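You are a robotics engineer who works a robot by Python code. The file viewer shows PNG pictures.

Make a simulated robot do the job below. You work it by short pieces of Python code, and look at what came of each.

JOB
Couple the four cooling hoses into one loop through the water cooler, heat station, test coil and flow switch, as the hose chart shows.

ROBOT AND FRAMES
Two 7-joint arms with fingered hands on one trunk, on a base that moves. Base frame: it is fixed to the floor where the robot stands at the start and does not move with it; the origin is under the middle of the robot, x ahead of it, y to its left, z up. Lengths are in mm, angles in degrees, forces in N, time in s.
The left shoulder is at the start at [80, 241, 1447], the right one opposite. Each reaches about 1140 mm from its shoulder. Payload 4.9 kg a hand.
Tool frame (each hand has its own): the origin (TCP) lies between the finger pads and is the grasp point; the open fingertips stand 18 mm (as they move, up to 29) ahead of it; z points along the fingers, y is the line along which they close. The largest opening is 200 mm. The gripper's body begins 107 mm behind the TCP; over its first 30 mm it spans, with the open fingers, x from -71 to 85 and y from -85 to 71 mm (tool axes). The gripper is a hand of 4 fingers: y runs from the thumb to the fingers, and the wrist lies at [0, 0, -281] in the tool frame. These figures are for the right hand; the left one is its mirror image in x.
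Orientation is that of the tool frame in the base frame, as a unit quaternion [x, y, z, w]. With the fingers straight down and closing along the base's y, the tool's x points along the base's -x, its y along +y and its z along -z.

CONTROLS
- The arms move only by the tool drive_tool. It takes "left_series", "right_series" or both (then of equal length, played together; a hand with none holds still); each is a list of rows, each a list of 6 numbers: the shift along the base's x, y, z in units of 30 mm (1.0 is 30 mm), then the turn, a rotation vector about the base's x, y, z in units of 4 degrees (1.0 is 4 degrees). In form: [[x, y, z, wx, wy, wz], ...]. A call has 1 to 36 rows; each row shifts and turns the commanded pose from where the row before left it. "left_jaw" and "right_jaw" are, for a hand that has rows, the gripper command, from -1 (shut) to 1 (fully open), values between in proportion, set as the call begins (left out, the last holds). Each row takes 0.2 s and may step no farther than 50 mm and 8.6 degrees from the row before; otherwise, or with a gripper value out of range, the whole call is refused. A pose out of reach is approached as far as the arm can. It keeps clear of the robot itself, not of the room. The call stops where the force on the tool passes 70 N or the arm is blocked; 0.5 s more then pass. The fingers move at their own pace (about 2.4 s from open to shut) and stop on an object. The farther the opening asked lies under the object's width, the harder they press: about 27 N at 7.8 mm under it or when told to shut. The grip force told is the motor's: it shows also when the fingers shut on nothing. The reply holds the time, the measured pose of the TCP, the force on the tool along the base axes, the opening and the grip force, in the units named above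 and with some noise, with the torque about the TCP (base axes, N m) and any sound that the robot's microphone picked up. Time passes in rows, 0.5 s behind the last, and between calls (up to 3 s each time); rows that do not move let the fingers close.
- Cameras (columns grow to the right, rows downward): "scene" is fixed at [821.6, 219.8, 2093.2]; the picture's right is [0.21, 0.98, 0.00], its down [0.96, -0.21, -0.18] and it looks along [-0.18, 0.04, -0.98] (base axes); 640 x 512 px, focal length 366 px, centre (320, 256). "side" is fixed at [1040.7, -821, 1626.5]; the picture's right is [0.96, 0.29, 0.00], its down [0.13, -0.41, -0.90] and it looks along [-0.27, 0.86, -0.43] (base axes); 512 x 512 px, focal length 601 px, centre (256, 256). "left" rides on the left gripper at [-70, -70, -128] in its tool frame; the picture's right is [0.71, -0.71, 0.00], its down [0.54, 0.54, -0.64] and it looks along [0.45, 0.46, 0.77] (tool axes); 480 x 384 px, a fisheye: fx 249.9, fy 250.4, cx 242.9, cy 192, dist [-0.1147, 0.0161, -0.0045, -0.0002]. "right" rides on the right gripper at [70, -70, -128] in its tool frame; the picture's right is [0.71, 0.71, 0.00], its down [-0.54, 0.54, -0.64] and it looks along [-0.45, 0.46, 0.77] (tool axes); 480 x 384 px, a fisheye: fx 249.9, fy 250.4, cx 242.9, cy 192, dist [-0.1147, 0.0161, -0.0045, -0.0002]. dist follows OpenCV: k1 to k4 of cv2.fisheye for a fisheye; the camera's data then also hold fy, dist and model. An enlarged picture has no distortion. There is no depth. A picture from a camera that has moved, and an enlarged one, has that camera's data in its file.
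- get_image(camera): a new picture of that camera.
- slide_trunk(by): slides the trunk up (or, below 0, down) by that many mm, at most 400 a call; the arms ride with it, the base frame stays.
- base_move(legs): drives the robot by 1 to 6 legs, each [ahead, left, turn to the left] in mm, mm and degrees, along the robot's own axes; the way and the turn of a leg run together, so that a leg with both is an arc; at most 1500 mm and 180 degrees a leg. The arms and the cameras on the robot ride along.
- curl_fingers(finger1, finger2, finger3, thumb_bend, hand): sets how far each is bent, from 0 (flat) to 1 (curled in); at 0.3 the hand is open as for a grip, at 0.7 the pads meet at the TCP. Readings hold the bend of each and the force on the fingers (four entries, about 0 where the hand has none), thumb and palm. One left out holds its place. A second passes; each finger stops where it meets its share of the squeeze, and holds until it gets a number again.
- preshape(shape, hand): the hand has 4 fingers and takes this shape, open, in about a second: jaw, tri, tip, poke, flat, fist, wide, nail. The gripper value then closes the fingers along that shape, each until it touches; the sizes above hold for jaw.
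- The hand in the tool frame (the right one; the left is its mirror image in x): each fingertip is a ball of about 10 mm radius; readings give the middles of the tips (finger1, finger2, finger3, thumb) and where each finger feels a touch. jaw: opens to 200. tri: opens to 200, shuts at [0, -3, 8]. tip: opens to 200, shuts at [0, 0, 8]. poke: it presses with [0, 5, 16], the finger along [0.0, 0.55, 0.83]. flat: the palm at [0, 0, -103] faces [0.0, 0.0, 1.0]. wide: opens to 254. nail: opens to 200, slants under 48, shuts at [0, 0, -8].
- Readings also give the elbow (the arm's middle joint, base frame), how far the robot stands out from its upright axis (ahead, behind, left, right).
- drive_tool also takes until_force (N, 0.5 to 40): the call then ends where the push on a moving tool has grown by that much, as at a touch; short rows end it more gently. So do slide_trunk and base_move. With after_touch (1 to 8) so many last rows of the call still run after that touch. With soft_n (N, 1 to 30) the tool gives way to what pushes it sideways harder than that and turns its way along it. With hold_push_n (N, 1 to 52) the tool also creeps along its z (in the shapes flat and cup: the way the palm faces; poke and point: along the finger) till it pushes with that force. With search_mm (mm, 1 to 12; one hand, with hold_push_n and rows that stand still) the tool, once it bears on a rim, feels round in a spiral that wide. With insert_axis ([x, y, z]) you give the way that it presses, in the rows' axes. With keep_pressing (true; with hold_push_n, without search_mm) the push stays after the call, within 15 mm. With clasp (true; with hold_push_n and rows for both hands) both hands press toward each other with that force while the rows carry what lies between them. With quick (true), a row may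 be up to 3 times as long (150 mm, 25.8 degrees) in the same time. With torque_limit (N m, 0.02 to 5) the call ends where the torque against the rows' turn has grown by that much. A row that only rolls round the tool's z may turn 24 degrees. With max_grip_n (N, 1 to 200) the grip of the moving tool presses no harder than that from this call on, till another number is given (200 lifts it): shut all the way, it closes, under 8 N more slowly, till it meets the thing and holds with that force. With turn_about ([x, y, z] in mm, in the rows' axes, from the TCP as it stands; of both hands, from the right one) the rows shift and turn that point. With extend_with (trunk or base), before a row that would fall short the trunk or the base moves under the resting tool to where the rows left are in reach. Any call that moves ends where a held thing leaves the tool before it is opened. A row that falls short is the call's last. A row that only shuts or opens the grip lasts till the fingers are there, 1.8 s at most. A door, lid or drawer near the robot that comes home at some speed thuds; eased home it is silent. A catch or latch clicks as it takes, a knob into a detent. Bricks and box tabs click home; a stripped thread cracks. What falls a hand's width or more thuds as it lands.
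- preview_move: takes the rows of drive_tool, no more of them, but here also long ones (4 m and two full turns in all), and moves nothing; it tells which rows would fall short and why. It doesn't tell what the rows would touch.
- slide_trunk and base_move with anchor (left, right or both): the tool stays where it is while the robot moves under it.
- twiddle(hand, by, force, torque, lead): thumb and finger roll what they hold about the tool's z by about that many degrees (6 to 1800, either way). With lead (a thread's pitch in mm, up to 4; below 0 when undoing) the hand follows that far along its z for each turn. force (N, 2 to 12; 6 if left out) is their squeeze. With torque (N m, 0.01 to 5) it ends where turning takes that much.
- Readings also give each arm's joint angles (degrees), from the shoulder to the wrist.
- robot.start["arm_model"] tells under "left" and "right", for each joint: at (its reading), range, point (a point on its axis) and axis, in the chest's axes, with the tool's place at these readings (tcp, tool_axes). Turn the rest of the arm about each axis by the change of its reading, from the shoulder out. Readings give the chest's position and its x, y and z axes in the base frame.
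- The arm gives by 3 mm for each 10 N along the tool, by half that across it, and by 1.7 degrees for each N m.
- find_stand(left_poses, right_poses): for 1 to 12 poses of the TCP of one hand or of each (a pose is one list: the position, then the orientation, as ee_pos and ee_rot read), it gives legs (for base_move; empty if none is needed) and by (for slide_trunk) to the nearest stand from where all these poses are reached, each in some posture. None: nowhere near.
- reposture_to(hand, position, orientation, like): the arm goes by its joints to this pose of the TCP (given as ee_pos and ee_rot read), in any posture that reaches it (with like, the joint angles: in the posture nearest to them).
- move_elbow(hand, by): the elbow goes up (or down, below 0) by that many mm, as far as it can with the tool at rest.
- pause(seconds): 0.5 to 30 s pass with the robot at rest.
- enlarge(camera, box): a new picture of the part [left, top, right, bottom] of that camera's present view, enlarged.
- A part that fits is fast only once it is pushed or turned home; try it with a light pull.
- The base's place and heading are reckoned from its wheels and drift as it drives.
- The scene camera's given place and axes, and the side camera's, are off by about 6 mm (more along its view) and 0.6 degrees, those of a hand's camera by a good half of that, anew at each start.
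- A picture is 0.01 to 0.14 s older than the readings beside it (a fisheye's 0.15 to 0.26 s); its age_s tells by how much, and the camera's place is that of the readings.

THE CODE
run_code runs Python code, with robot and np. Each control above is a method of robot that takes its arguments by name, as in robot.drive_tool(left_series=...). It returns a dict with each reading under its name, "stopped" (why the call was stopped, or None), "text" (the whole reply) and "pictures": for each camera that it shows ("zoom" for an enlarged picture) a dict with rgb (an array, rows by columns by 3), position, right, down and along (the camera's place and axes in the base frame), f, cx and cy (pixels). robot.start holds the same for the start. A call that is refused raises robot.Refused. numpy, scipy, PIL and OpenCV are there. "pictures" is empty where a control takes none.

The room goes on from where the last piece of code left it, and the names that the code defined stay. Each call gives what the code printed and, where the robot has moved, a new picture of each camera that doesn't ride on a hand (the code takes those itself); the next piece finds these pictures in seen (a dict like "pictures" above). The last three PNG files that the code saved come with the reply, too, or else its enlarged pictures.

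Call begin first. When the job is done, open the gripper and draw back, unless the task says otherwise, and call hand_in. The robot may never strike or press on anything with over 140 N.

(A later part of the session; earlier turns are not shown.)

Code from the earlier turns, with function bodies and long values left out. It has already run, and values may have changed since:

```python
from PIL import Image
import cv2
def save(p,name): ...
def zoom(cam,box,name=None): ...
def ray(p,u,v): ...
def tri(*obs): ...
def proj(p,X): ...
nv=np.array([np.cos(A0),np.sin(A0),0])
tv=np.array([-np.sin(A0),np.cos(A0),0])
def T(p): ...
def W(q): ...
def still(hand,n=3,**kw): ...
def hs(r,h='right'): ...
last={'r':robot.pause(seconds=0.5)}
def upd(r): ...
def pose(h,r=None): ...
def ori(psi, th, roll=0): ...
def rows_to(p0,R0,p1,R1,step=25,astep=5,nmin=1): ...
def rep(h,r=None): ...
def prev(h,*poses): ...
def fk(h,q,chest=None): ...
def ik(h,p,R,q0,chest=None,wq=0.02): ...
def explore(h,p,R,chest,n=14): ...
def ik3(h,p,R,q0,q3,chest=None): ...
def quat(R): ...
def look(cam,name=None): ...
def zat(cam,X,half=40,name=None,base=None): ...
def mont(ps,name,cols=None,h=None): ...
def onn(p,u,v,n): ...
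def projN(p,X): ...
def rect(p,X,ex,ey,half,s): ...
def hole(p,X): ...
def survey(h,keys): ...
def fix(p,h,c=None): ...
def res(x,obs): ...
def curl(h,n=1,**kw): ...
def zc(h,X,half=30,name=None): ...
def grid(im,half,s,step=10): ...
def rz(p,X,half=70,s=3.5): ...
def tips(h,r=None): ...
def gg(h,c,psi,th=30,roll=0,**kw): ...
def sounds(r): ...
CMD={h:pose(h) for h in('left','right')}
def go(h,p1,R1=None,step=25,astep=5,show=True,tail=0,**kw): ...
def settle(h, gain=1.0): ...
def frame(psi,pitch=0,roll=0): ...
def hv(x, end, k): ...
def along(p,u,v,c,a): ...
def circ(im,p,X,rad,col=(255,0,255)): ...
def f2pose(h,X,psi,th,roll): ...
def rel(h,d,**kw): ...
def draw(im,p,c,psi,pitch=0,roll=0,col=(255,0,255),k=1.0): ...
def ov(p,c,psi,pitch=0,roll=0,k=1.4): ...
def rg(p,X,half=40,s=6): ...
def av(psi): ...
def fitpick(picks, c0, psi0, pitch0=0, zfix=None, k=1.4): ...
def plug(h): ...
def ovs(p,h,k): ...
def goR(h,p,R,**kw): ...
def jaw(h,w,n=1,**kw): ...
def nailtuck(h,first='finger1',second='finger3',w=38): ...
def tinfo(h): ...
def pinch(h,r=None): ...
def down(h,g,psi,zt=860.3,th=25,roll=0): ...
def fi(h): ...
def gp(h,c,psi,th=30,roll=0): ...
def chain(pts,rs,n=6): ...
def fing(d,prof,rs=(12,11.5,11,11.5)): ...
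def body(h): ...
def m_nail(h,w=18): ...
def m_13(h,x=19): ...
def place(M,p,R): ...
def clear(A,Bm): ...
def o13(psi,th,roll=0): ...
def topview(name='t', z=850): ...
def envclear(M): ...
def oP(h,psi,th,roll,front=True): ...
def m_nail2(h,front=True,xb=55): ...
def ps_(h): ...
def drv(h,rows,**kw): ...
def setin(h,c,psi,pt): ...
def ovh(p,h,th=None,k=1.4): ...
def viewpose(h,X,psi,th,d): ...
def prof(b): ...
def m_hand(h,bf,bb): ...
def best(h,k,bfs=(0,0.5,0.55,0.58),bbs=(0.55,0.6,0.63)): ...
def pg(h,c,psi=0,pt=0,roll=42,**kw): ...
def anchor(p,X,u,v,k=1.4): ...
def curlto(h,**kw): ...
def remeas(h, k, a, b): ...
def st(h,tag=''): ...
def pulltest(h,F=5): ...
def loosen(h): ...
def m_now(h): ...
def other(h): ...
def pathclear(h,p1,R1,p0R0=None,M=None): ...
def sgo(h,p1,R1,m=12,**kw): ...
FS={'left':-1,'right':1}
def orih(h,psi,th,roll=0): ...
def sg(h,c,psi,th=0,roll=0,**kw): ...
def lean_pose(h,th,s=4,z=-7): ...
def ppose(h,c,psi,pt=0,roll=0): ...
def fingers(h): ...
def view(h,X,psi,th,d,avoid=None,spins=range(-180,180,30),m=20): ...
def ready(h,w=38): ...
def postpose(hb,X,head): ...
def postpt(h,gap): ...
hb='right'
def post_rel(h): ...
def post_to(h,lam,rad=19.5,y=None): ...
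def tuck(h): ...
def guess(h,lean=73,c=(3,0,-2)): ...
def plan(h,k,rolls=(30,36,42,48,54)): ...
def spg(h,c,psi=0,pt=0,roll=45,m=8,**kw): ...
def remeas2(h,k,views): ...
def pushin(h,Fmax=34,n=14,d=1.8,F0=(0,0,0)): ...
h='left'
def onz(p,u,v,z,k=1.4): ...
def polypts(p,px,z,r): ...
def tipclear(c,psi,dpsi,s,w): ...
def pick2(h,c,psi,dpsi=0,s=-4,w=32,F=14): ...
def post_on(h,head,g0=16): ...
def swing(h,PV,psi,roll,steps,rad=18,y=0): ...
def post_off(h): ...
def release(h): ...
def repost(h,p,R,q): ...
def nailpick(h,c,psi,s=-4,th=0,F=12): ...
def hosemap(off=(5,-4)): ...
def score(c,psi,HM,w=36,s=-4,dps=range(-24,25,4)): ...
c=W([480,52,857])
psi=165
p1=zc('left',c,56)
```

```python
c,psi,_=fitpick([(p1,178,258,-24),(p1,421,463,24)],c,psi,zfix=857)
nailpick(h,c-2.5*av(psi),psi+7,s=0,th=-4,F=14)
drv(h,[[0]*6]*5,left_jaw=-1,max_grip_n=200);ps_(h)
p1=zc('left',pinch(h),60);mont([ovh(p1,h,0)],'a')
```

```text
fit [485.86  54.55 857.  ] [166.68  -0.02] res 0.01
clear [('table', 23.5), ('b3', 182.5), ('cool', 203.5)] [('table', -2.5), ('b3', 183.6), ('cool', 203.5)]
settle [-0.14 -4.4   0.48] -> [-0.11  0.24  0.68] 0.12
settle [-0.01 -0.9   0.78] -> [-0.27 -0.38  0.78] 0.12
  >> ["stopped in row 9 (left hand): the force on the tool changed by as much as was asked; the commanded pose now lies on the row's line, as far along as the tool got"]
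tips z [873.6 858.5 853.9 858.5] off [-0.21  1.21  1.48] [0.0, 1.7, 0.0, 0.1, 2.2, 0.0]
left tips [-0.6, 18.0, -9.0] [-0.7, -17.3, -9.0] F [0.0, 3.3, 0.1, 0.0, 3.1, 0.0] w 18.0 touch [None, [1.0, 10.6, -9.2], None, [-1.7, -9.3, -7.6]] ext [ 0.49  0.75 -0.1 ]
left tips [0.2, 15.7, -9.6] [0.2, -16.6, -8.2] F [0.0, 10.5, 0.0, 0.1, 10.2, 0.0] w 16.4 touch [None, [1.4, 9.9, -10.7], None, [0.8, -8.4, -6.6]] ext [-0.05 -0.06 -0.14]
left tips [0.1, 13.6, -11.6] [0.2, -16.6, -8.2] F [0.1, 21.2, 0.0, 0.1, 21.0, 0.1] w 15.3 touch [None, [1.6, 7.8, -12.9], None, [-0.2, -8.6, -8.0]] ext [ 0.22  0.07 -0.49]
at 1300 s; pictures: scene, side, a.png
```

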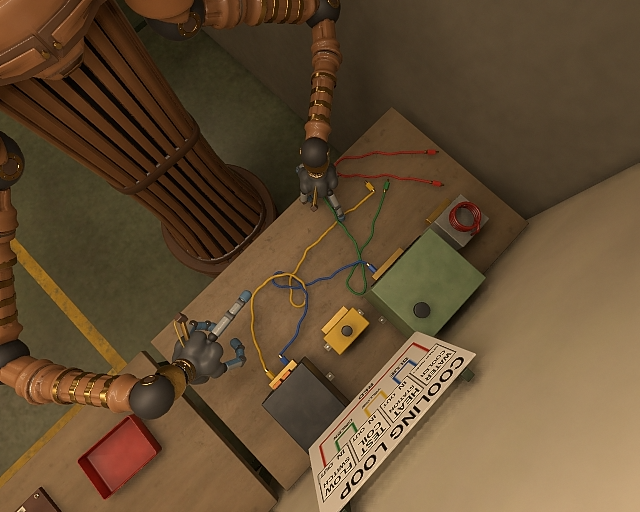

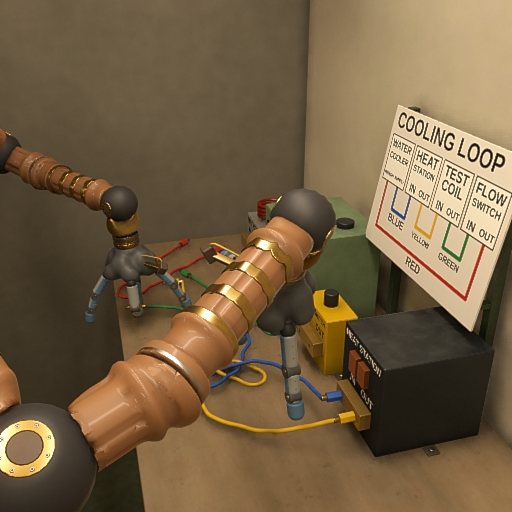

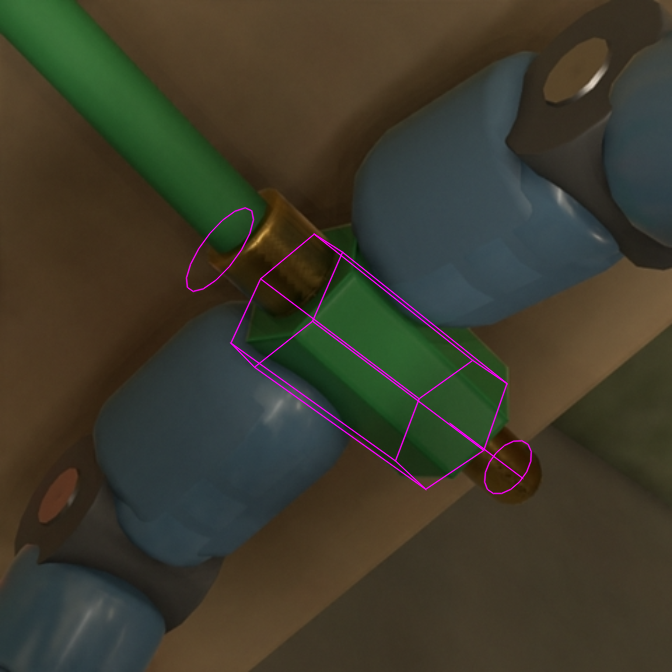

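```python
def chk(h,ims=None,th=0):
    tc=last['r'][h+'_touch'];z=[t[2] for t in (tc[1],tc[3]) if t];ps_(h)
    if ims is not None: ims.append(ovh(zc(h,pinch(h),60),h,th,k=1))
    if len(z)<2 or np.mean(z)>-4: 
        if ims: mont(ims,'a',cols=3)
        raise RuntimeError('grip is creeping')
ims=[]
sg(h,W([520,52,975]),172,0,step=10);chk(h,ims)
sg(h,W([590,48,1035]),130,0,step=10);chk(h,ims)
sg(h,W([650,45,1055]),60,0,step=10);chk(h,ims)
mont(ims,'a',cols=3)
```

```text
left t 1302.9 pinch [519.85  52.94 976.85] err [-0.35  1.27 -0.1 ] 0.3 F [ 0.36 -0.36 -0.5 ] elb [ 248.  369. 1245.] q [  79.   65. -107.  130.   60.  -93.  136.]
left tips [-0.5, 14.9, -11.0] [0.0, -15.5, -8.9] F [0.1, 21.1, 0.0, 0.1, 21.1, 0.1] w 14.8 touch [None, [1.4, 8.9, -12.0], None, [-0.4, -8.1, -8.4]] ext [ 0.36 -0.36 -0.5 ]
left t 1305.4 pinch [ 588.83   48.78 1036.95] err [-1.58 -0.28  0.4 ] 0.4 F [-1.01  0.65 -0.8 ] elb [ 326.  371. 1324.] q [  69.   75. -100.  123.   72.  -90.   96.]
left tips [1.2, 16.1, -9.2] [0.0, -14.2, -9.9] F [0.1, 20.7, 0.1, 0.0, 20.8, 0.0] w 14.7 touch [None, [1.2, 9.9, -11.1], None, [-0.3, -7.5, -7.8]] ext [-1.01  0.65 -0.8 ]
left t 1309.0 pinch [ 651.6    44.52 1056.3 ] err [ 0.53 -0.05 -0.1 ] 0.3 F [-0.44 -0.31 -0.4 ] elb [ 375.  356. 1381.] q [  62.   82. -100.  114.   79.  -84.   24.]
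left tips [0.3, 16.4, -8.9] [0.0, -14.2, -9.9] F [0.1, 21.6, 0.1, 0.1, 21.8, 0.0] w 14.0 touch [None, [0.1, 9.7, -9.6], None, [-1.0, -7.6, -9.1]] ext [-0.44 -0.31 -0.4 ]
at 1309 s; pictures: scene, side, a.png
```

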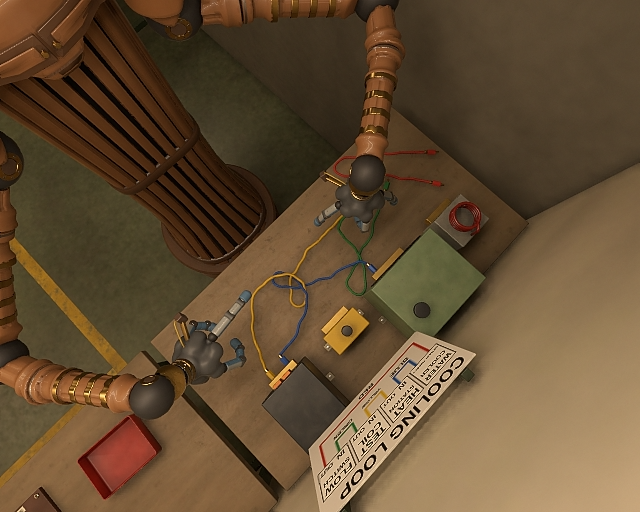

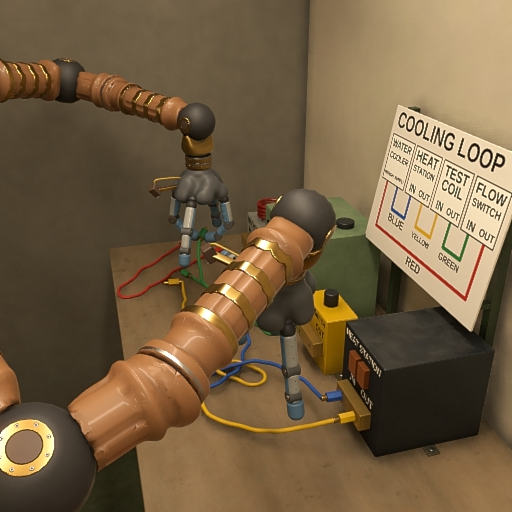

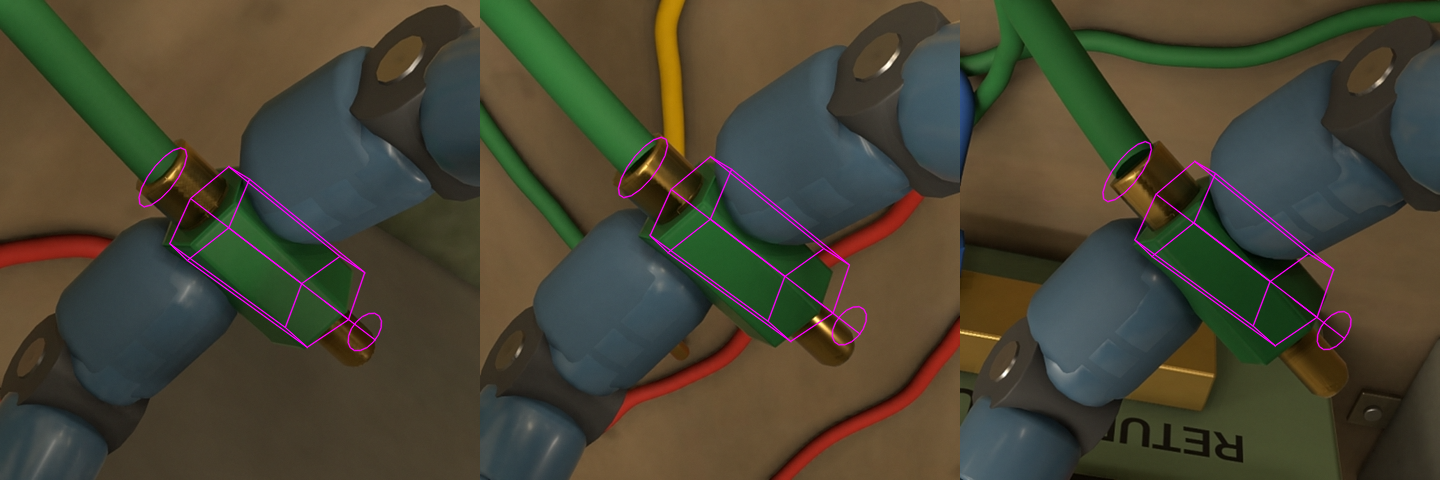

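```python
PV=W([650,30,1030]);PH=10
sg(h,PV,PH,0,-75,step=15,astep=7)
sgo(hb,*postpose(hb,postpt(h,60),PH+110),m=10,step=35)
ims=[];chk(h,ims,-20);ims.append(cv2.resize(look('left')['rgb'],(600,480)));mont(ims,'a')
```

```text
left t 1314.6 pinch [ 648.3    33.62 1029.16] err [-1.65  1.99 -2.03] 0.8 F [-0.56  0.6   0.  ] elb [ 184.  299. 1125.] q [ 88.  45. -92.  92. 120. -75. -86.]
right t 1317.1 pinch [ 717.26 -170.63 1007.8 ] err [2.11 0.36 2.72] 0.3 F [-0.05 -0.08 -0.1 ] elb [ 539. -548. 1303.] q [ 12.  71. -89.  84.  71. -89.  41.]
left tips [0.5, 15.9, -9.8] [0.0, -14.2, -9.9] F [0.1, 23.2, 0.0, 0.1, 23.1, 0.1] w 14.4 touch [None, [-0.2, 8.7, -9.9], None, [-0.2, -6.9, -9.7]] ext [-0.14  0.33  0.5 ]
at 1318 s; pictures: scene, side, a.png
```

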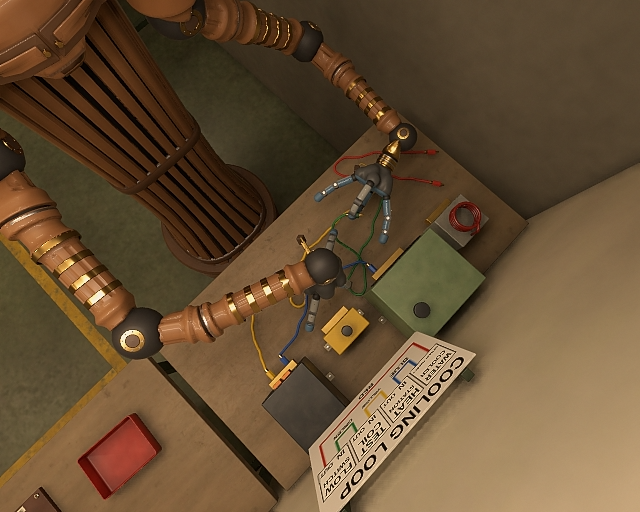

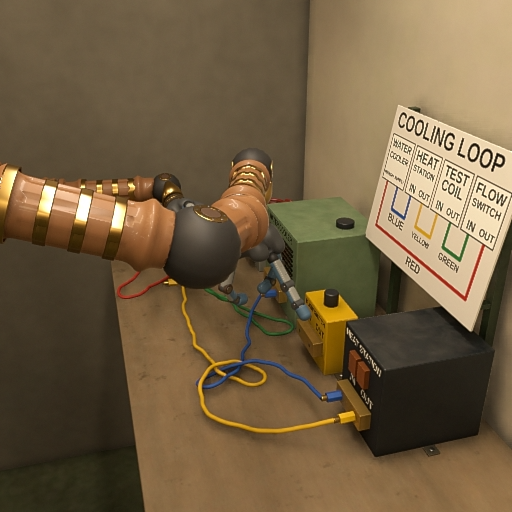

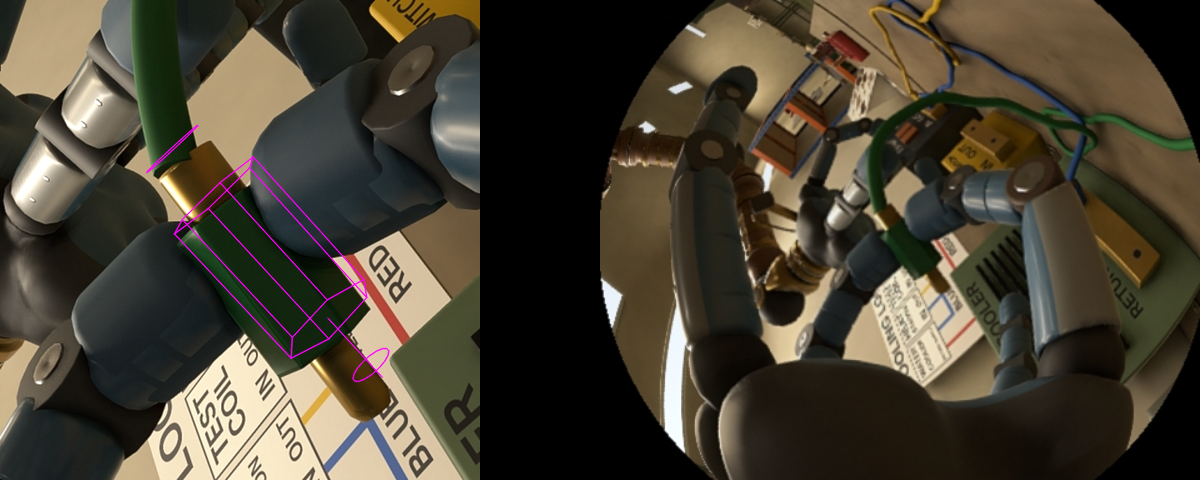

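```python
def arc(h,lam,rad,off=17,y=0):
    p,R=pose(h);l=np.radians(lam);return pinch(h)+R@np.array([-FS[h]*(rad*np.cos(l)+off*np.sin(l)),y,-rad*np.sin(l)+off*np.cos(l)])
def post_on(h,head,lam=0,rad=18,y=0):
    hb=other(h)
    go(hb,*postpose(hb,arc(h,lam,rad,30,y),head),step=10,tail=1,show=False);settle(hb,0.7)
    r=go(hb,*postpose(hb,arc(h,lam,rad,15,y),head),step=1.5,until_force=2,show=False)
    print('post',post_rel(h),'F',T(r[hb+'_ft_force']));ps_(h)
post_on(h,PH+110,-25,17,-1)
drv(h,[[0]*6]*2,left_jaw=-1,max_grip_n=16)
swing(h,PV,PH,-75,[(0,-12),(6,2),(18,16)],rad=17,y=-1)
```

```text
settle [2.52 1.23 1.38] -> [-0.46 -0.05  0.28] 0.24
  >> ["stopped in row 12 (right hand): the force on the tool changed by as much as was asked; the commanded pose now lies on the row's line, as far along as the tool got"]
post [-8.84  1.32 24.63] F [ 0.55 -1.91 -0.5 ]
left tips [-0.9, 15.1, -10.3] [0.0, -14.2, -9.9] F [0.0, 22.9, 0.0, 0.0, 23.1, 0.0] w 14.6 touch [None, [0.8, 8.8, -10.6], None, [-0.4, -8.2, -8.7]] ext [-0.75  2.52 -0.4 ]
-12 post [-9.65 -0.82 21.34] F [ 1.99 -2.1  -0.88] 2.8
left tips [0.4, 16.0, -9.5] [0.0, -14.2, -9.9] F [0.0, 13.9, 0.0, 0.0, 14.8, 0.0] w 15.1 touch [None, [0.5, 8.6, -10.6], None, [0.6, -7.6, -9.2]] ext [-2.24  2.77  0.18]
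2 post [-14.75  -1.51  19.97] F [ 4.05 -1.97 -1.57] 1.6
left tips [-1.4, 15.9, -9.7] [0.0, -14.2, -9.9] F [0.0, 13.5, 0.0, 0.0, 14.1, 0.0] w 15.8 touch [None, [-0.9, 9.9, -10.9], None, [-0.1, -7.4, -9.4]] ext [-3.98  2.96  0.6 ]
  >> ['heard: thud', 'stopped in row 6 (left hand): the held thing left the tool; the commanded pose is now the measured one']
16 post [-25.01   2.93   6.43] F [-0.88 -0.06  0.  ] 0.0
left tips [0.9, 7.1, -14.0] [-0.5, -8.2, -12.1] F [0.0, 0.0, 0.0, 0.1, 0.0, 0.0] w 6.2 touch None ext [ 0.25 -0.29 -0.86]
check
at 1336 s; pictures: scene, side, a.png
```

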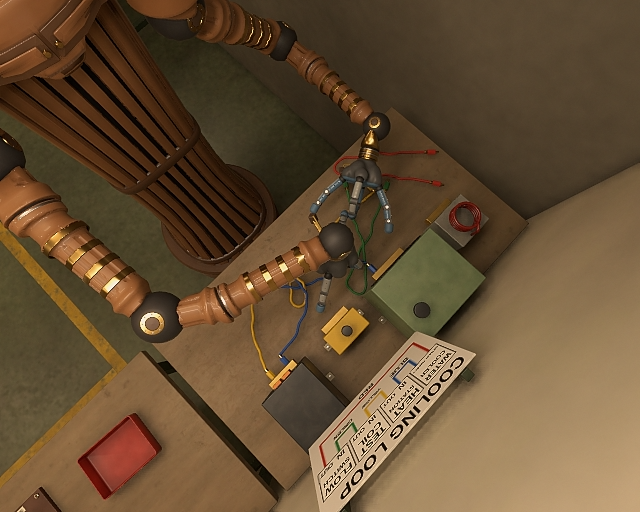

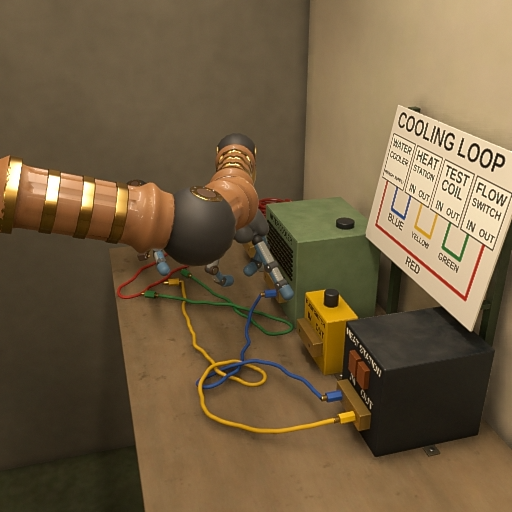

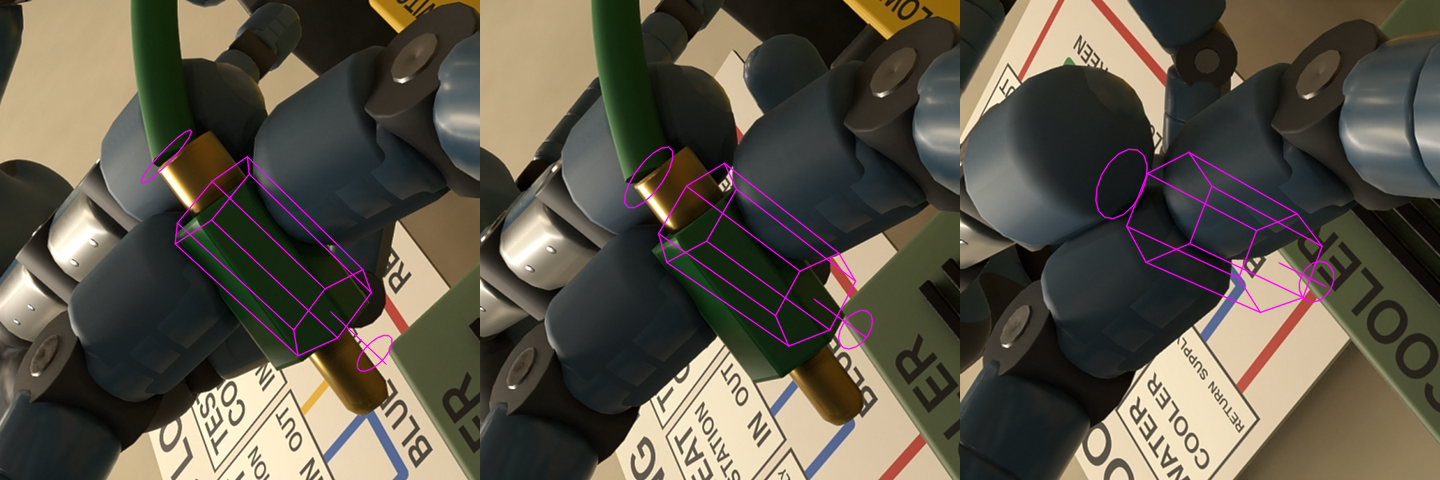

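```python
for k in('left','right'):CMD[k]=pose(k)
rel('right',[-20,-250,50])
jaw(h,38,4,max_grip_n=200)
sg(h,W([650,-60,1080]),30,0,0)
sg(h,W([700,-130,1120]),60,0,0)
topview('t');HM=hosemap()
```

```text
right t 1338.4 pinch [ 683.99 -359.55 1071.6 ] err [ 2.15 -1.68  0.4 ] 0.3 F [ 0.58 -0.02  0.2 ] elb [ 482. -726. 1318.] q [ 37.  74. -89. 106.  74. -96.  37.]
left t 1344.7 pinch [ 650.5   -62.56 1079.45] err [ 0.13 -2.7   0.  ] 0.5 F [-0.45  0.41 -0.4 ] elb [ 439.  297. 1365.] q [ 51.  80. -95. 116.  79. -90.   6.]
Traceback (most recent call last):
  File "code160", line 5, in <module>
    sg(h,W([700,-130,1120]),60,0,0)
    ~~^^^^^^^^^^^^^^^^^^^^^^^^^^^^^
  File "code79", line 24, in sg
    def sg(h,c,psi,th=0,roll=0,**kw): return sgo(h,*gp(h,c,psi,th,roll),**kw)
                                             ~~~^^^^^^^^^^^^^^^^^^^^^^^^^^^^^
  File "code79", line 18, in sgo
    if e[1]<m or o<m: raise RuntimeError(f'path too tight {e} other hand {o}')
                      ^^^^^^^^^^^^^^^^^^^^^^^^^^^^^^^^^^^^^^^^^^^^^^^^^^^^^^^^
RuntimeError: path too tight ('cool', 58.0) other hand -6.3
at 1345 s; pictures: scene, side
```

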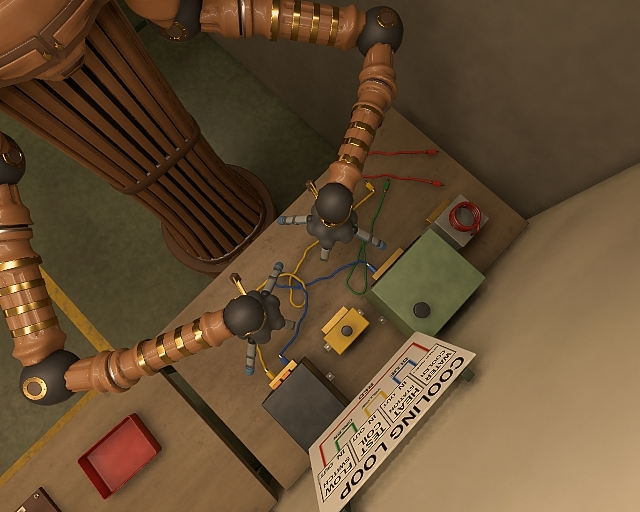

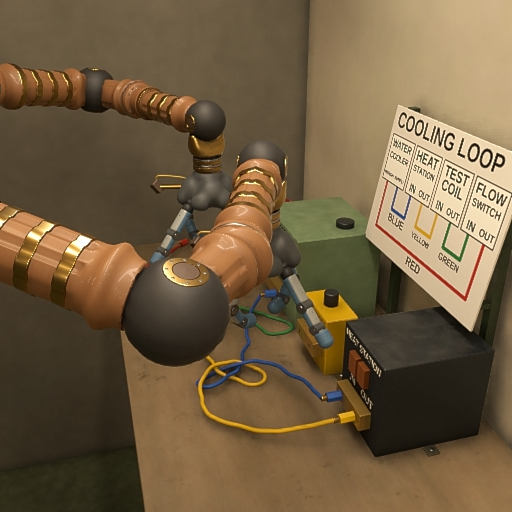

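```python
sg('right',W([620,-600,1130]),100,0)
sg(h,W([600,100,1060]),120)
p1=look('left');p2=zat('side',W([550,160,857]),50)
mont([cv2.resize(p1['rgb'],None,fx=1.6,fy=1.6),p2],'a')
```

```text
right t 1347.3 pinch [ 622.32 -603.48 1130.1 ] err [ 2.47 -3.24  0.3 ] 0.5 F [ 0.26 -0.52 -0.1 ] elb [ 317. -887. 1351.] q [ 68.  78. -87. 119.  80. -98.  39.]
left t 1351.5 pinch [ 599.83   98.35 1061.25] err [-0.06 -2.05  1.8 ] 0.4 F [ 0.   0.  -0.1] elb [ 292.  381. 1304.] q [ 74.  72. -94. 121.  72. -96.  78.]
at 1352 s; pictures: scene, side, a.png
```

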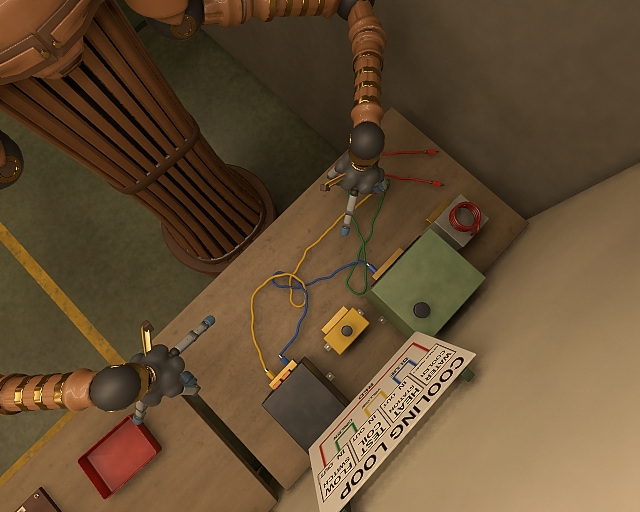

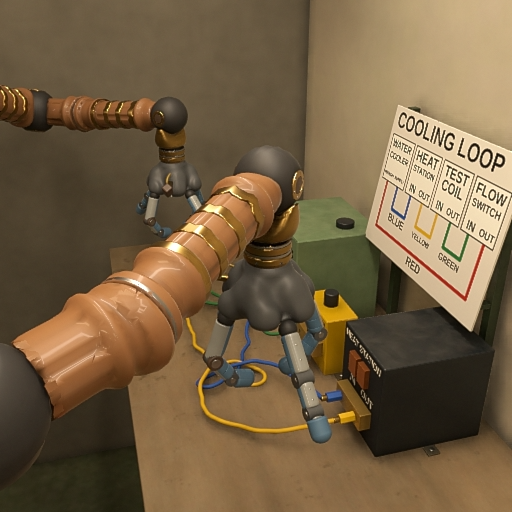

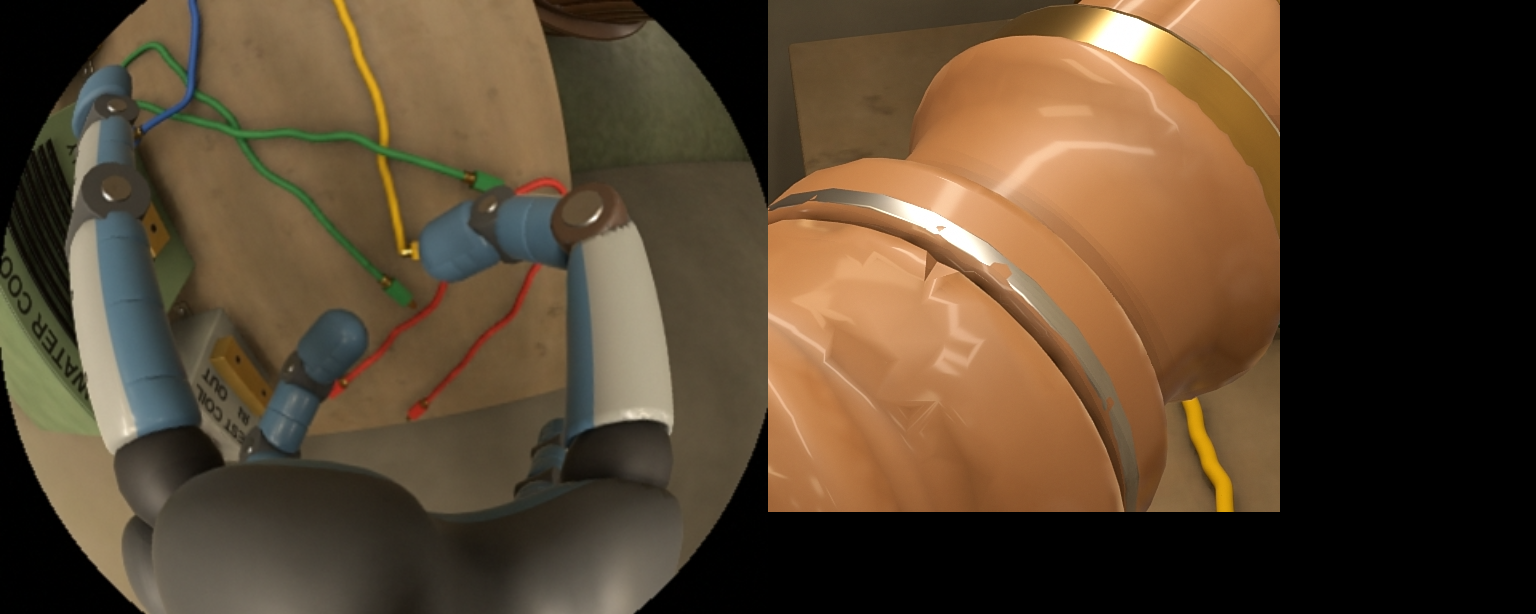

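```python
def rect(p,cn,ct,s=1.6,size=(640,900),z=854,name='r'):
    gt=ct-(np.arange(size[1])-size[1]/2)/s;gn=cn-(np.arange(size[0])-size[0]/2)/s
    G=gt[None,:,None]*tv+gn[:,None,None]*nv+np.array([0,0,float(z)]);u,v=projN(p,G)
    im=cv2.remap(p['rgb'],u.astype(np.float32),v.astype(np.float32),cv2.INTER_CUBIC)
    for t in range(-700,600,50):
        x=int(size[1]/2-(t-ct)*s)
        if 0<=x<size[1]: im[::7,x]=230;cv2.putText(im,str(t),(x-15,size[0]-6),0,0.4,(255,255,255),1)
    for n in range(300,1000,50):
        y=int(size[0]/2-(n-cn)*s)
        if 0<=y<size[0]: im[y,::7]=230;cv2.putText(im,str(n),(2,y-2),0,0.4,(255,255,255),1)
    Image.fromarray(im).save(name+'.png')
sg(h,W([570,170,1060]),150)
p1=fix(look('left'),'left');rect(p1,620,150)
```

```text
left t 1354.0 pinch [ 570.28  169.68 1059.05] err [ 0.51 -0.59 -0.4 ] 0.3 F [-0.17  0.47 -0.3 ] elb [ 223.  397. 1293.] q [ 83.  70. -93. 122.  72. -98.  99.]
at 1354 s; pictures: scene, side, r.png
```

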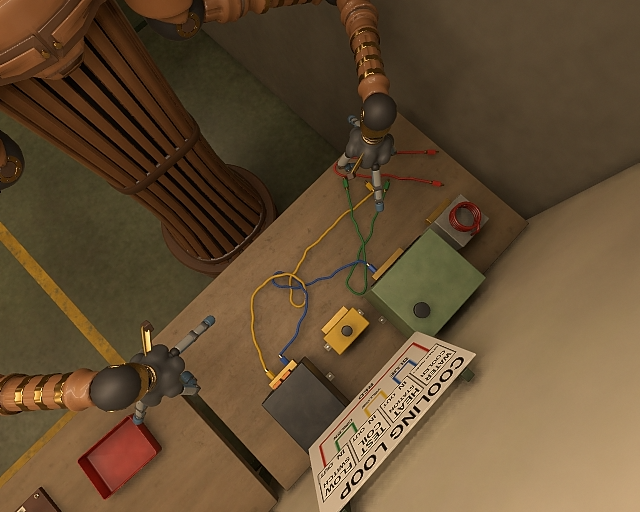

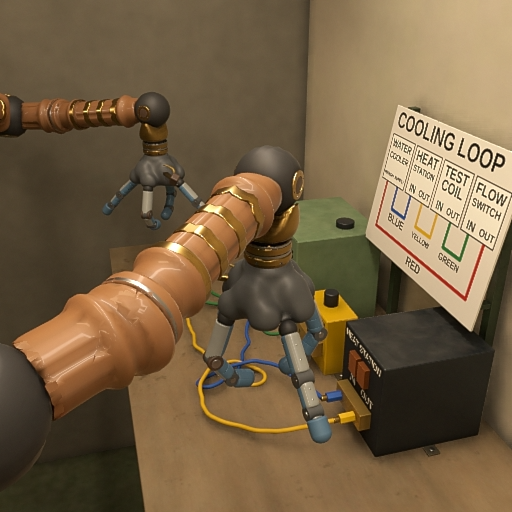

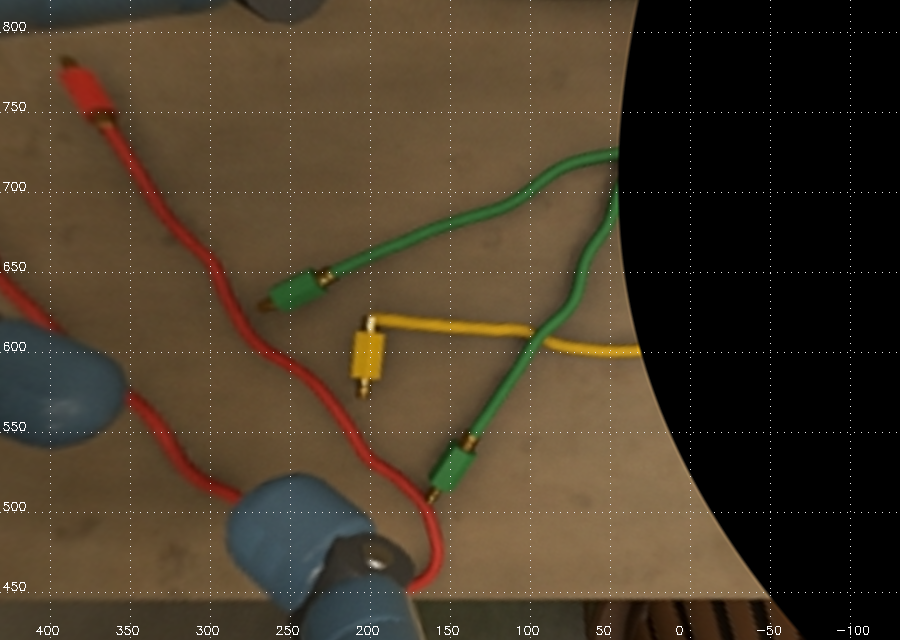

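```python
c=W([527,148,857]);psi=148
sg(h,c+[0,0,110],psi);sg(h,c+[0,0,50],psi,tail=1)
p1=zc('left',c,56);mont([ov(p1,c,psi)],'a')
```

```text
left t 1355.5 pinch [525.5  145.33 969.55] err [-1.27 -2.93  3.1 ] 0.3 F [-0.39  0.13 -0.6 ] elb [ 182.  384. 1242.] q [  88.   65. -105.  125.   61.  -93.   98.]
left t 1356.5 pinch [525.7  146.17 905.25] err [-1.09 -2.09 -1.2 ] 0.4 F [0.3  0.28 0.7 ] elb [ 180.  373. 1216.] q [  89.   62. -111.  120.   55.  -88.   96.]
at 1357 s; pictures: scene, side, a.png
```

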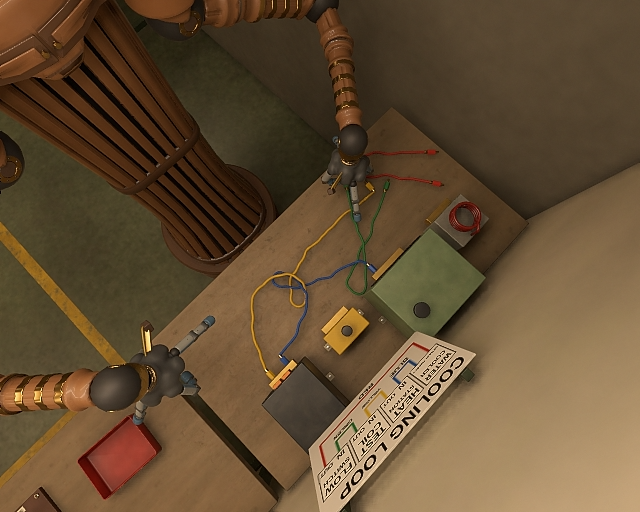

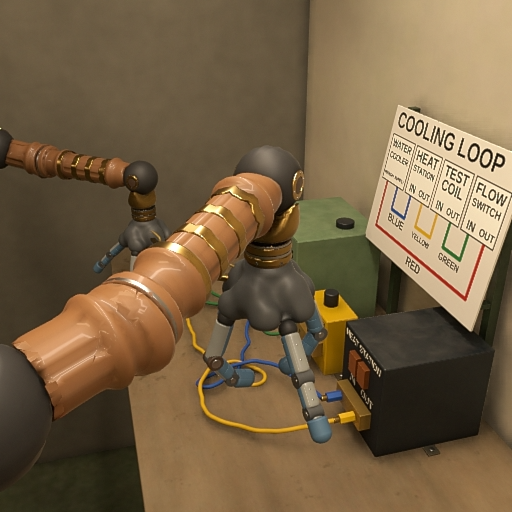

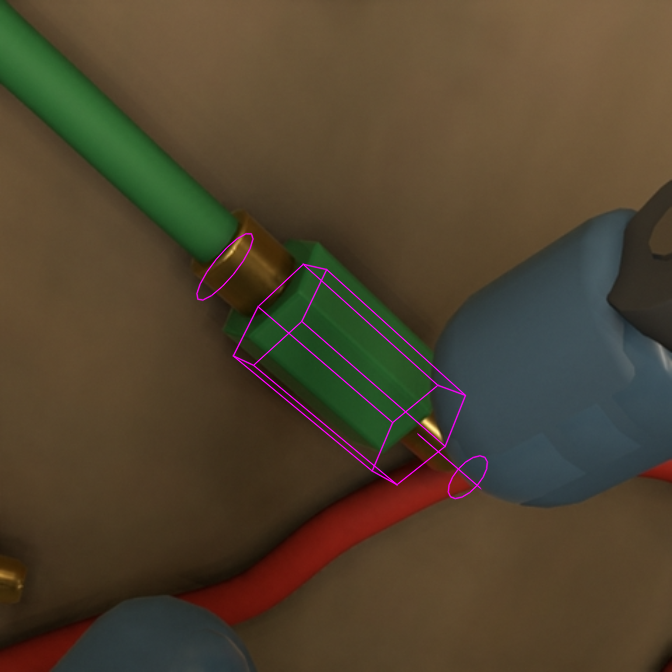

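```python
c,psi,_=fitpick([(p1,220,246,-24),(p1,443,452,24)],c,psi,zfix=857)
sg('right',W([470,-260,1000]),60,0)
nailpick(h,c-1.5*av(psi),psi,s=0,th=-4,F=16)
ims=[];chk(h,ims)
PV=W([505,95,897]);PH=160
sg(h,PV,PH,0,step=10);chk(h,ims);mont(ims,'a')
```

```text
fit [529.37 145.3  856.94] [145.4   -1.31] res 0.84
right t 1360.2 pinch [ 471.85 -260.23  999.6 ] err [ 2.06 -0.17 -0.2 ] 0.2 F [-0.19 -0.47 -0.1 ] elb [ 475. -676. 1238.] q [  32.   64. -102.  128.   62.  -98.  126.]
clear [('table', 23.5), ('b3', 164.1), ('cool', 185.1)] [('table', -2.5), ('b3', 165.2), ('cool', 185.1)]
settle [ 1.5   0.08 -1.52] -> [-1.63 -0.51  0.78] 0.22
settle [-2.33 -1.96  0.98] -> [-1.25 -1.59  0.28] 0.22
  >> ["stopped in row 10 (left hand): the force on the tool changed by as much as was asked; the commanded pose now lies on the row's line, as far along as the tool got"]
tips z [873.4 858.8 855.7 859.2] off [-0.73 -1.19  2.07] [0.0, 1.0, 0.0, 0.0, 0.6, 0.0]
left tips [0.3, 16.9, -8.8] [0.0, -17.0, -8.0] F [0.1, 4.2, 0.0, 0.0, 4.0, 0.0] w 15.2 touch [None, [0.0, 9.2, -12.4], None, [-0.1, -9.9, -5.3]] ext [ 0.42 -0.27 -0.2 ]
left tips [-0.1, 13.8, -10.8] [0.6, -16.3, -7.8] F [0.1, 12.5, 0.5, 0.0, 12.5, 0.0] w 14.8 touch [None, [0.3, 7.0, -12.1], [116.1, 0.6, 13.8], [-0.2, -8.9, -9.0]] ext [ 0.11 -0.06  0.03]
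left tips [-0.1, 13.8, -10.8] [0.6, -16.3, -7.8] F [0.1, 12.5, 0.5, 0.0, 12.5, 0.0] w 14.8 touch [None, [0.3, 7.0, -12.1], [116.1, 0.6, 13.8], [-0.2, -8.9, -9.0]] ext [ 0.11 -0.06  0.03]
Traceback (most recent call last):
  File "code164", line 6, in <module>
    sg(h,PV,PH,0,step=10);chk(h,ims);mont(ims,'a')
    ~~^^^^^^^^^^^^^^^^^^^
  File "code79", line 24, in sg
    def sg(h,c,psi,th=0,roll=0,**kw): return sgo(h,*gp(h,c,psi,th,roll),**kw)
                                             ~~~^^^^^^^^^^^^^^^^^^^^^^^^^^^^^
  File "code79", line 18, in sgo
    if e[1]<m or o<m: raise RuntimeError(f'path too tight {e} other hand {o}')
                      ^^^^^^^^^^^^^^^^^^^^^^^^^^^^^^^^^^^^^^^^^^^^^^^^^^^^^^^^
RuntimeError: path too tight ('table', 5.9) other hand 112.6
at 1373 s; pictures: scene, side, 1579_zoom.png
```

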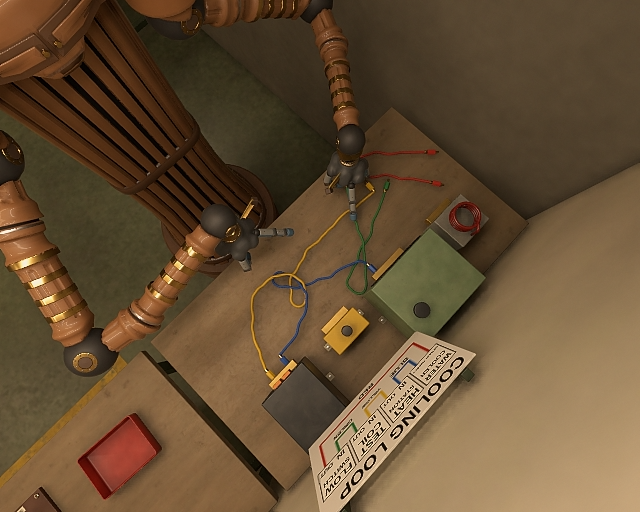

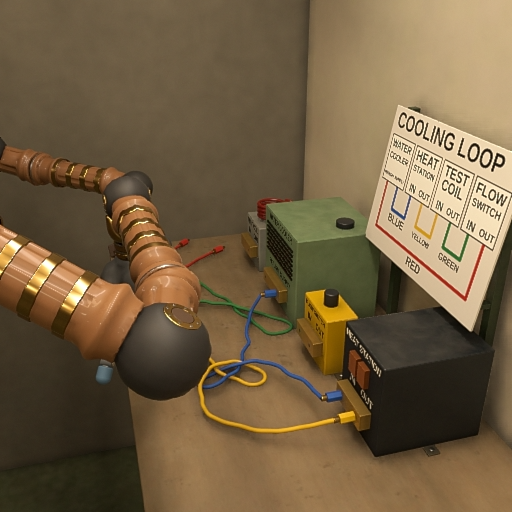

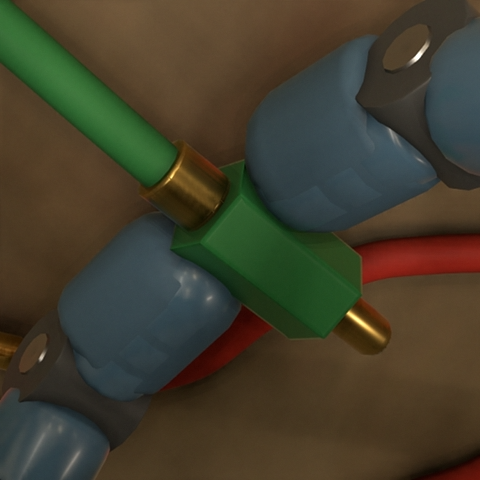

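```python
print(last['r']['left_fingertips'])
rel(h,[0,0,18],step=6,show=False)
PV=W([505,95,900]);PH=160
sg(h,PV,PH,0,step=10,m=3);ims=[];chk(h,ims);print(last['r']['left_fingertips'])
def sarc(h,lam,along=29,off=15,y=0):
    p,R=pose(h);l=np.radians(lam);return pinch(h)+R@np.array([FS[h]*(along*np.cos(l)+off*np.sin(l)),y,along*np.sin(l)-off*np.cos(l)])
for HH in (45,55,65):
    for lam,off in((-10,35),(0,15),(35,15),(70,15)):
        P=place(m_now(hb),*postpose(hb,sarc(h,lam,29,off),HH));print(HH,lam,round(clear(P,place(m_now(h),*pose(h))),1),envclear(P)[0])
mont(ims,'a')
```

```text
[[-126.5, 0.4, 1.5], [-0.1, 13.8, -10.8], [116.8, -0.4, 5.2], [0.6, -16.3, -7.8]]
left t 1375.8 pinch [504.65  94.7  899.49] err [ 0.32  0.84 -1.8 ] 0.4 F [-0.44 -0.31  0.6 ] elb [ 173.  347. 1178.] q [  90.   56. -113.  125.   49.  -93.  112.]
left tips [-0.1, 13.8, -10.8] [0.6, -16.3, -7.8] F [0.1, 12.5, 0.0, 0.1, 12.3, 0.1] w 14.8 touch [None, [-0.1, 6.8, -11.8], None, [-0.4, -8.9, -8.2]] ext [-0.44 -0.31  0.6 ]
[[-126.5, 0.4, 1.5], [-0.1, 13.8, -10.8], [115.8, 0.1, 5.9], [0.6, -16.3, -7.8]]
45 -10 -2.7 ('table', 74.2)
45 0 10.6 ('table', 49.7)
45 35 11.8 ('table', 30.4)
45 70 8.8 ('table', 12.6)
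55 -10 -3.8 ('table', 74.2)
55 0 9.7 ('table', 49.7)
55 35 10.8 ('table', 30.4)
55 70 6.4 ('table', 12.6)
65 -10 -9.0 ('table', 72.2)
65 0 8.2 ('table', 47.8)
65 35 9.3 ('table', 28.8)
65 70 3.3 ('table', 10.6)
at 1376 s; pictures: scene, side, a.png
```

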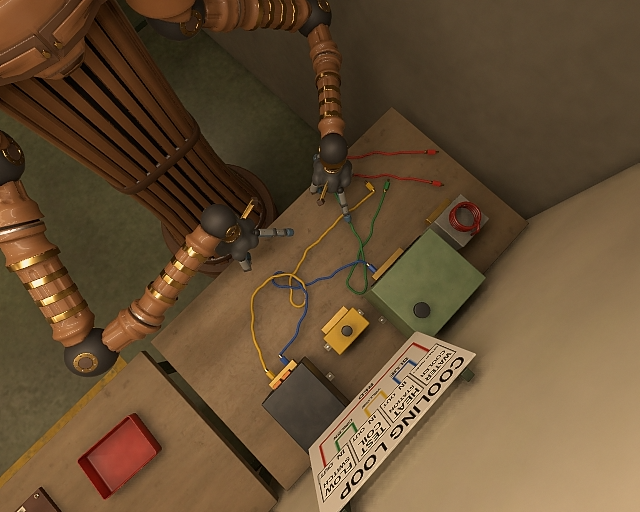

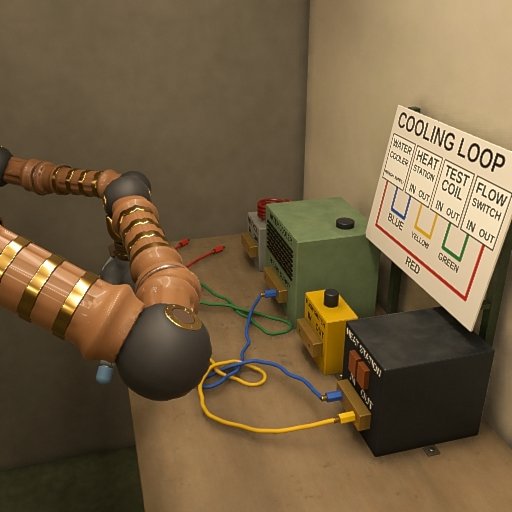

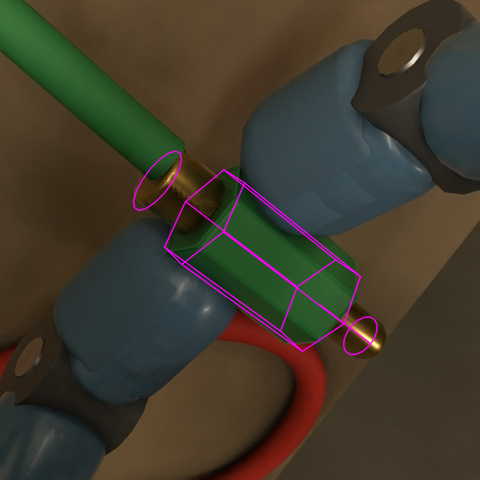

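```python
HH=52
A=postpose(hb,sarc(h,0,33,26),HH);A0=(A[0]-70*av(HH)+[0,0,5],A[1])
print(pathclear(hb,*A0),pathclear(hb,*A,p0R0=A0));prev(hb,A0,A)
sgo(hb,*A0,m=8);settle(hb,0.7)
sgo(hb,*A,m=3,step=8,tail=1);print(post_rel(h))
p1=zc('left',pinch(h),70);mont([ovh(p1,h,0)],'a')
```

```text
(('table', 67.7), np.float64(14.8)) (('table', 60.7), np.float64(8.9))
every row is in reach
right fingertips at the last pose, as now bent (base frame): [[339.0, 348.0, 924.0], [355.0, 200.0, 920.0], [314.0, 59.0, 924.0], [297.0, 205.0, 919.0]]
right t 1378.3 pinch [341.46 -63.47 923.  ] err [ 0.59  0.34 -2.04] 0.4 F [-0.23 -1.28 -0.1 ] elb [ 461. -460. 1157.] q [  0.  51. -98. 114.  51. -99. 150.]
settle [ 0.56  0.11 -2.04] -> [-0.51 -0.98  1.26] 0.36
right t 1381.4 pinch [385.58  -9.53 920.  ] err [ 1.55 -0.93 -0.04] 0.4 F [-0.02 -0.58 -0.2 ] elb [ 470. -414. 1175.] q [ -7.  54. -92. 102.  54. -96. 145.]
[ 30.68  -0.78 -25.23]
Traceback (most recent call last):
  File "code62", line 9, in ovh
    a=T(R@a_);return ov(p,pp+R@c_,np.degrees(np.arctan2(a[1],a[0])),np.degrees(np.arcsin(a[2])),k=k)
                     ~~^^^^^^^^^^^^^^^^^^^^^^^^^^^^^^^^^^^^^^^^^^^^^^^^^^^^^^^^^^^^^^^^^^^^^^^^^^^^^
  File "code34", line 12, in ov
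    def ov(p,c,psi,pitch=0,roll=0,k=1.4): return draw(cv2.resize(p['rgb'],None,fx=k,fy=k),p,c,psi,pitch,roll,k=k)
                                                 ~~~~^^^^^^^^^^^^^^^^^^^^^^^^^^^^^^^^^^^^^^^^^^^^^^^^^^^^^^^^^^^^
  File "code34", line 2, in draw
    F=frame(psi,pitch,roll);c=np.array(c,float)
  File "code30", line 2, in frame
    p=A0+np.radians(psi);a=np.array([np.cos(p),np.sin(p),0]);y=np.cross(zv,a)
      ~~^~~~~~~~~~~~~~~~
ValueError: setting an array element with a sequence. The requested array has an inhomogeneous shape after 2 dimensions. The detected shape was (2, 3) + inhomogeneous part.
at 1381 s; pictures: scene, side, 1592_zoom.png
```

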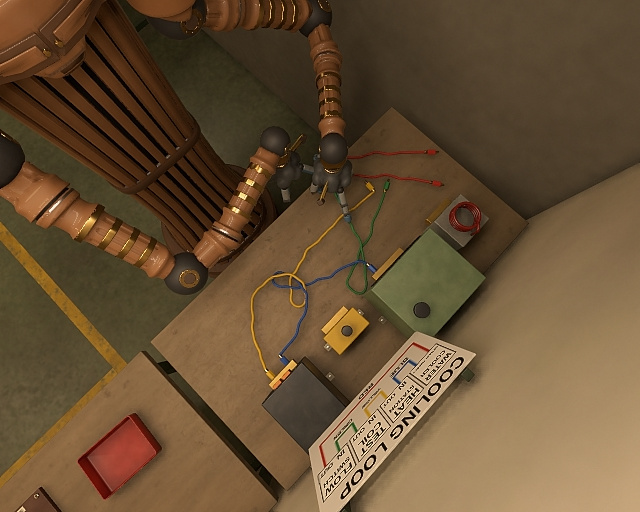

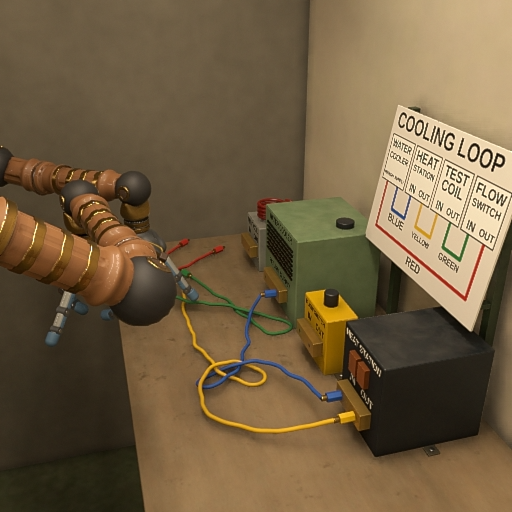

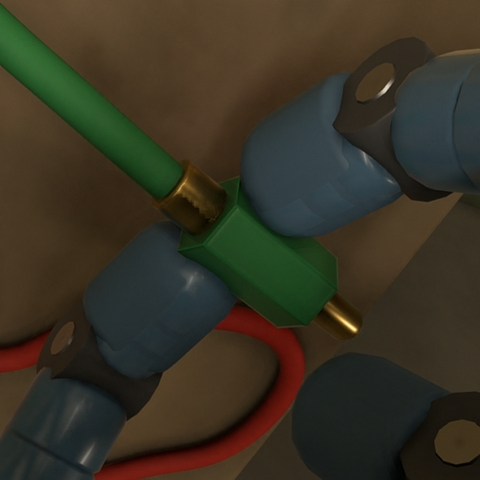

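```python
A0=float(np.arctan2(nv[1],nv[0]));print(np.degrees(A0))
def ovp(p,h,th,k=1.4):
    im=ovh(p,h,th,k);X_=tips(other(h))[0];u,v=proj(p,X_);rr=p['f']*11/np.linalg.norm(X_-p['position'])
    cv2.circle(im,(int(u*k),int(v*k)),int(rr*k),(0,255,255),1);return im
p1=zc('left',pinch(h)+12*av(PH),70);mont([ovp(p1,h,0)],'a');print(post_rel(h))
```

```text
33.0
[ 30.68  -0.78 -25.23]
at 1381 s; pictures: a.png
```

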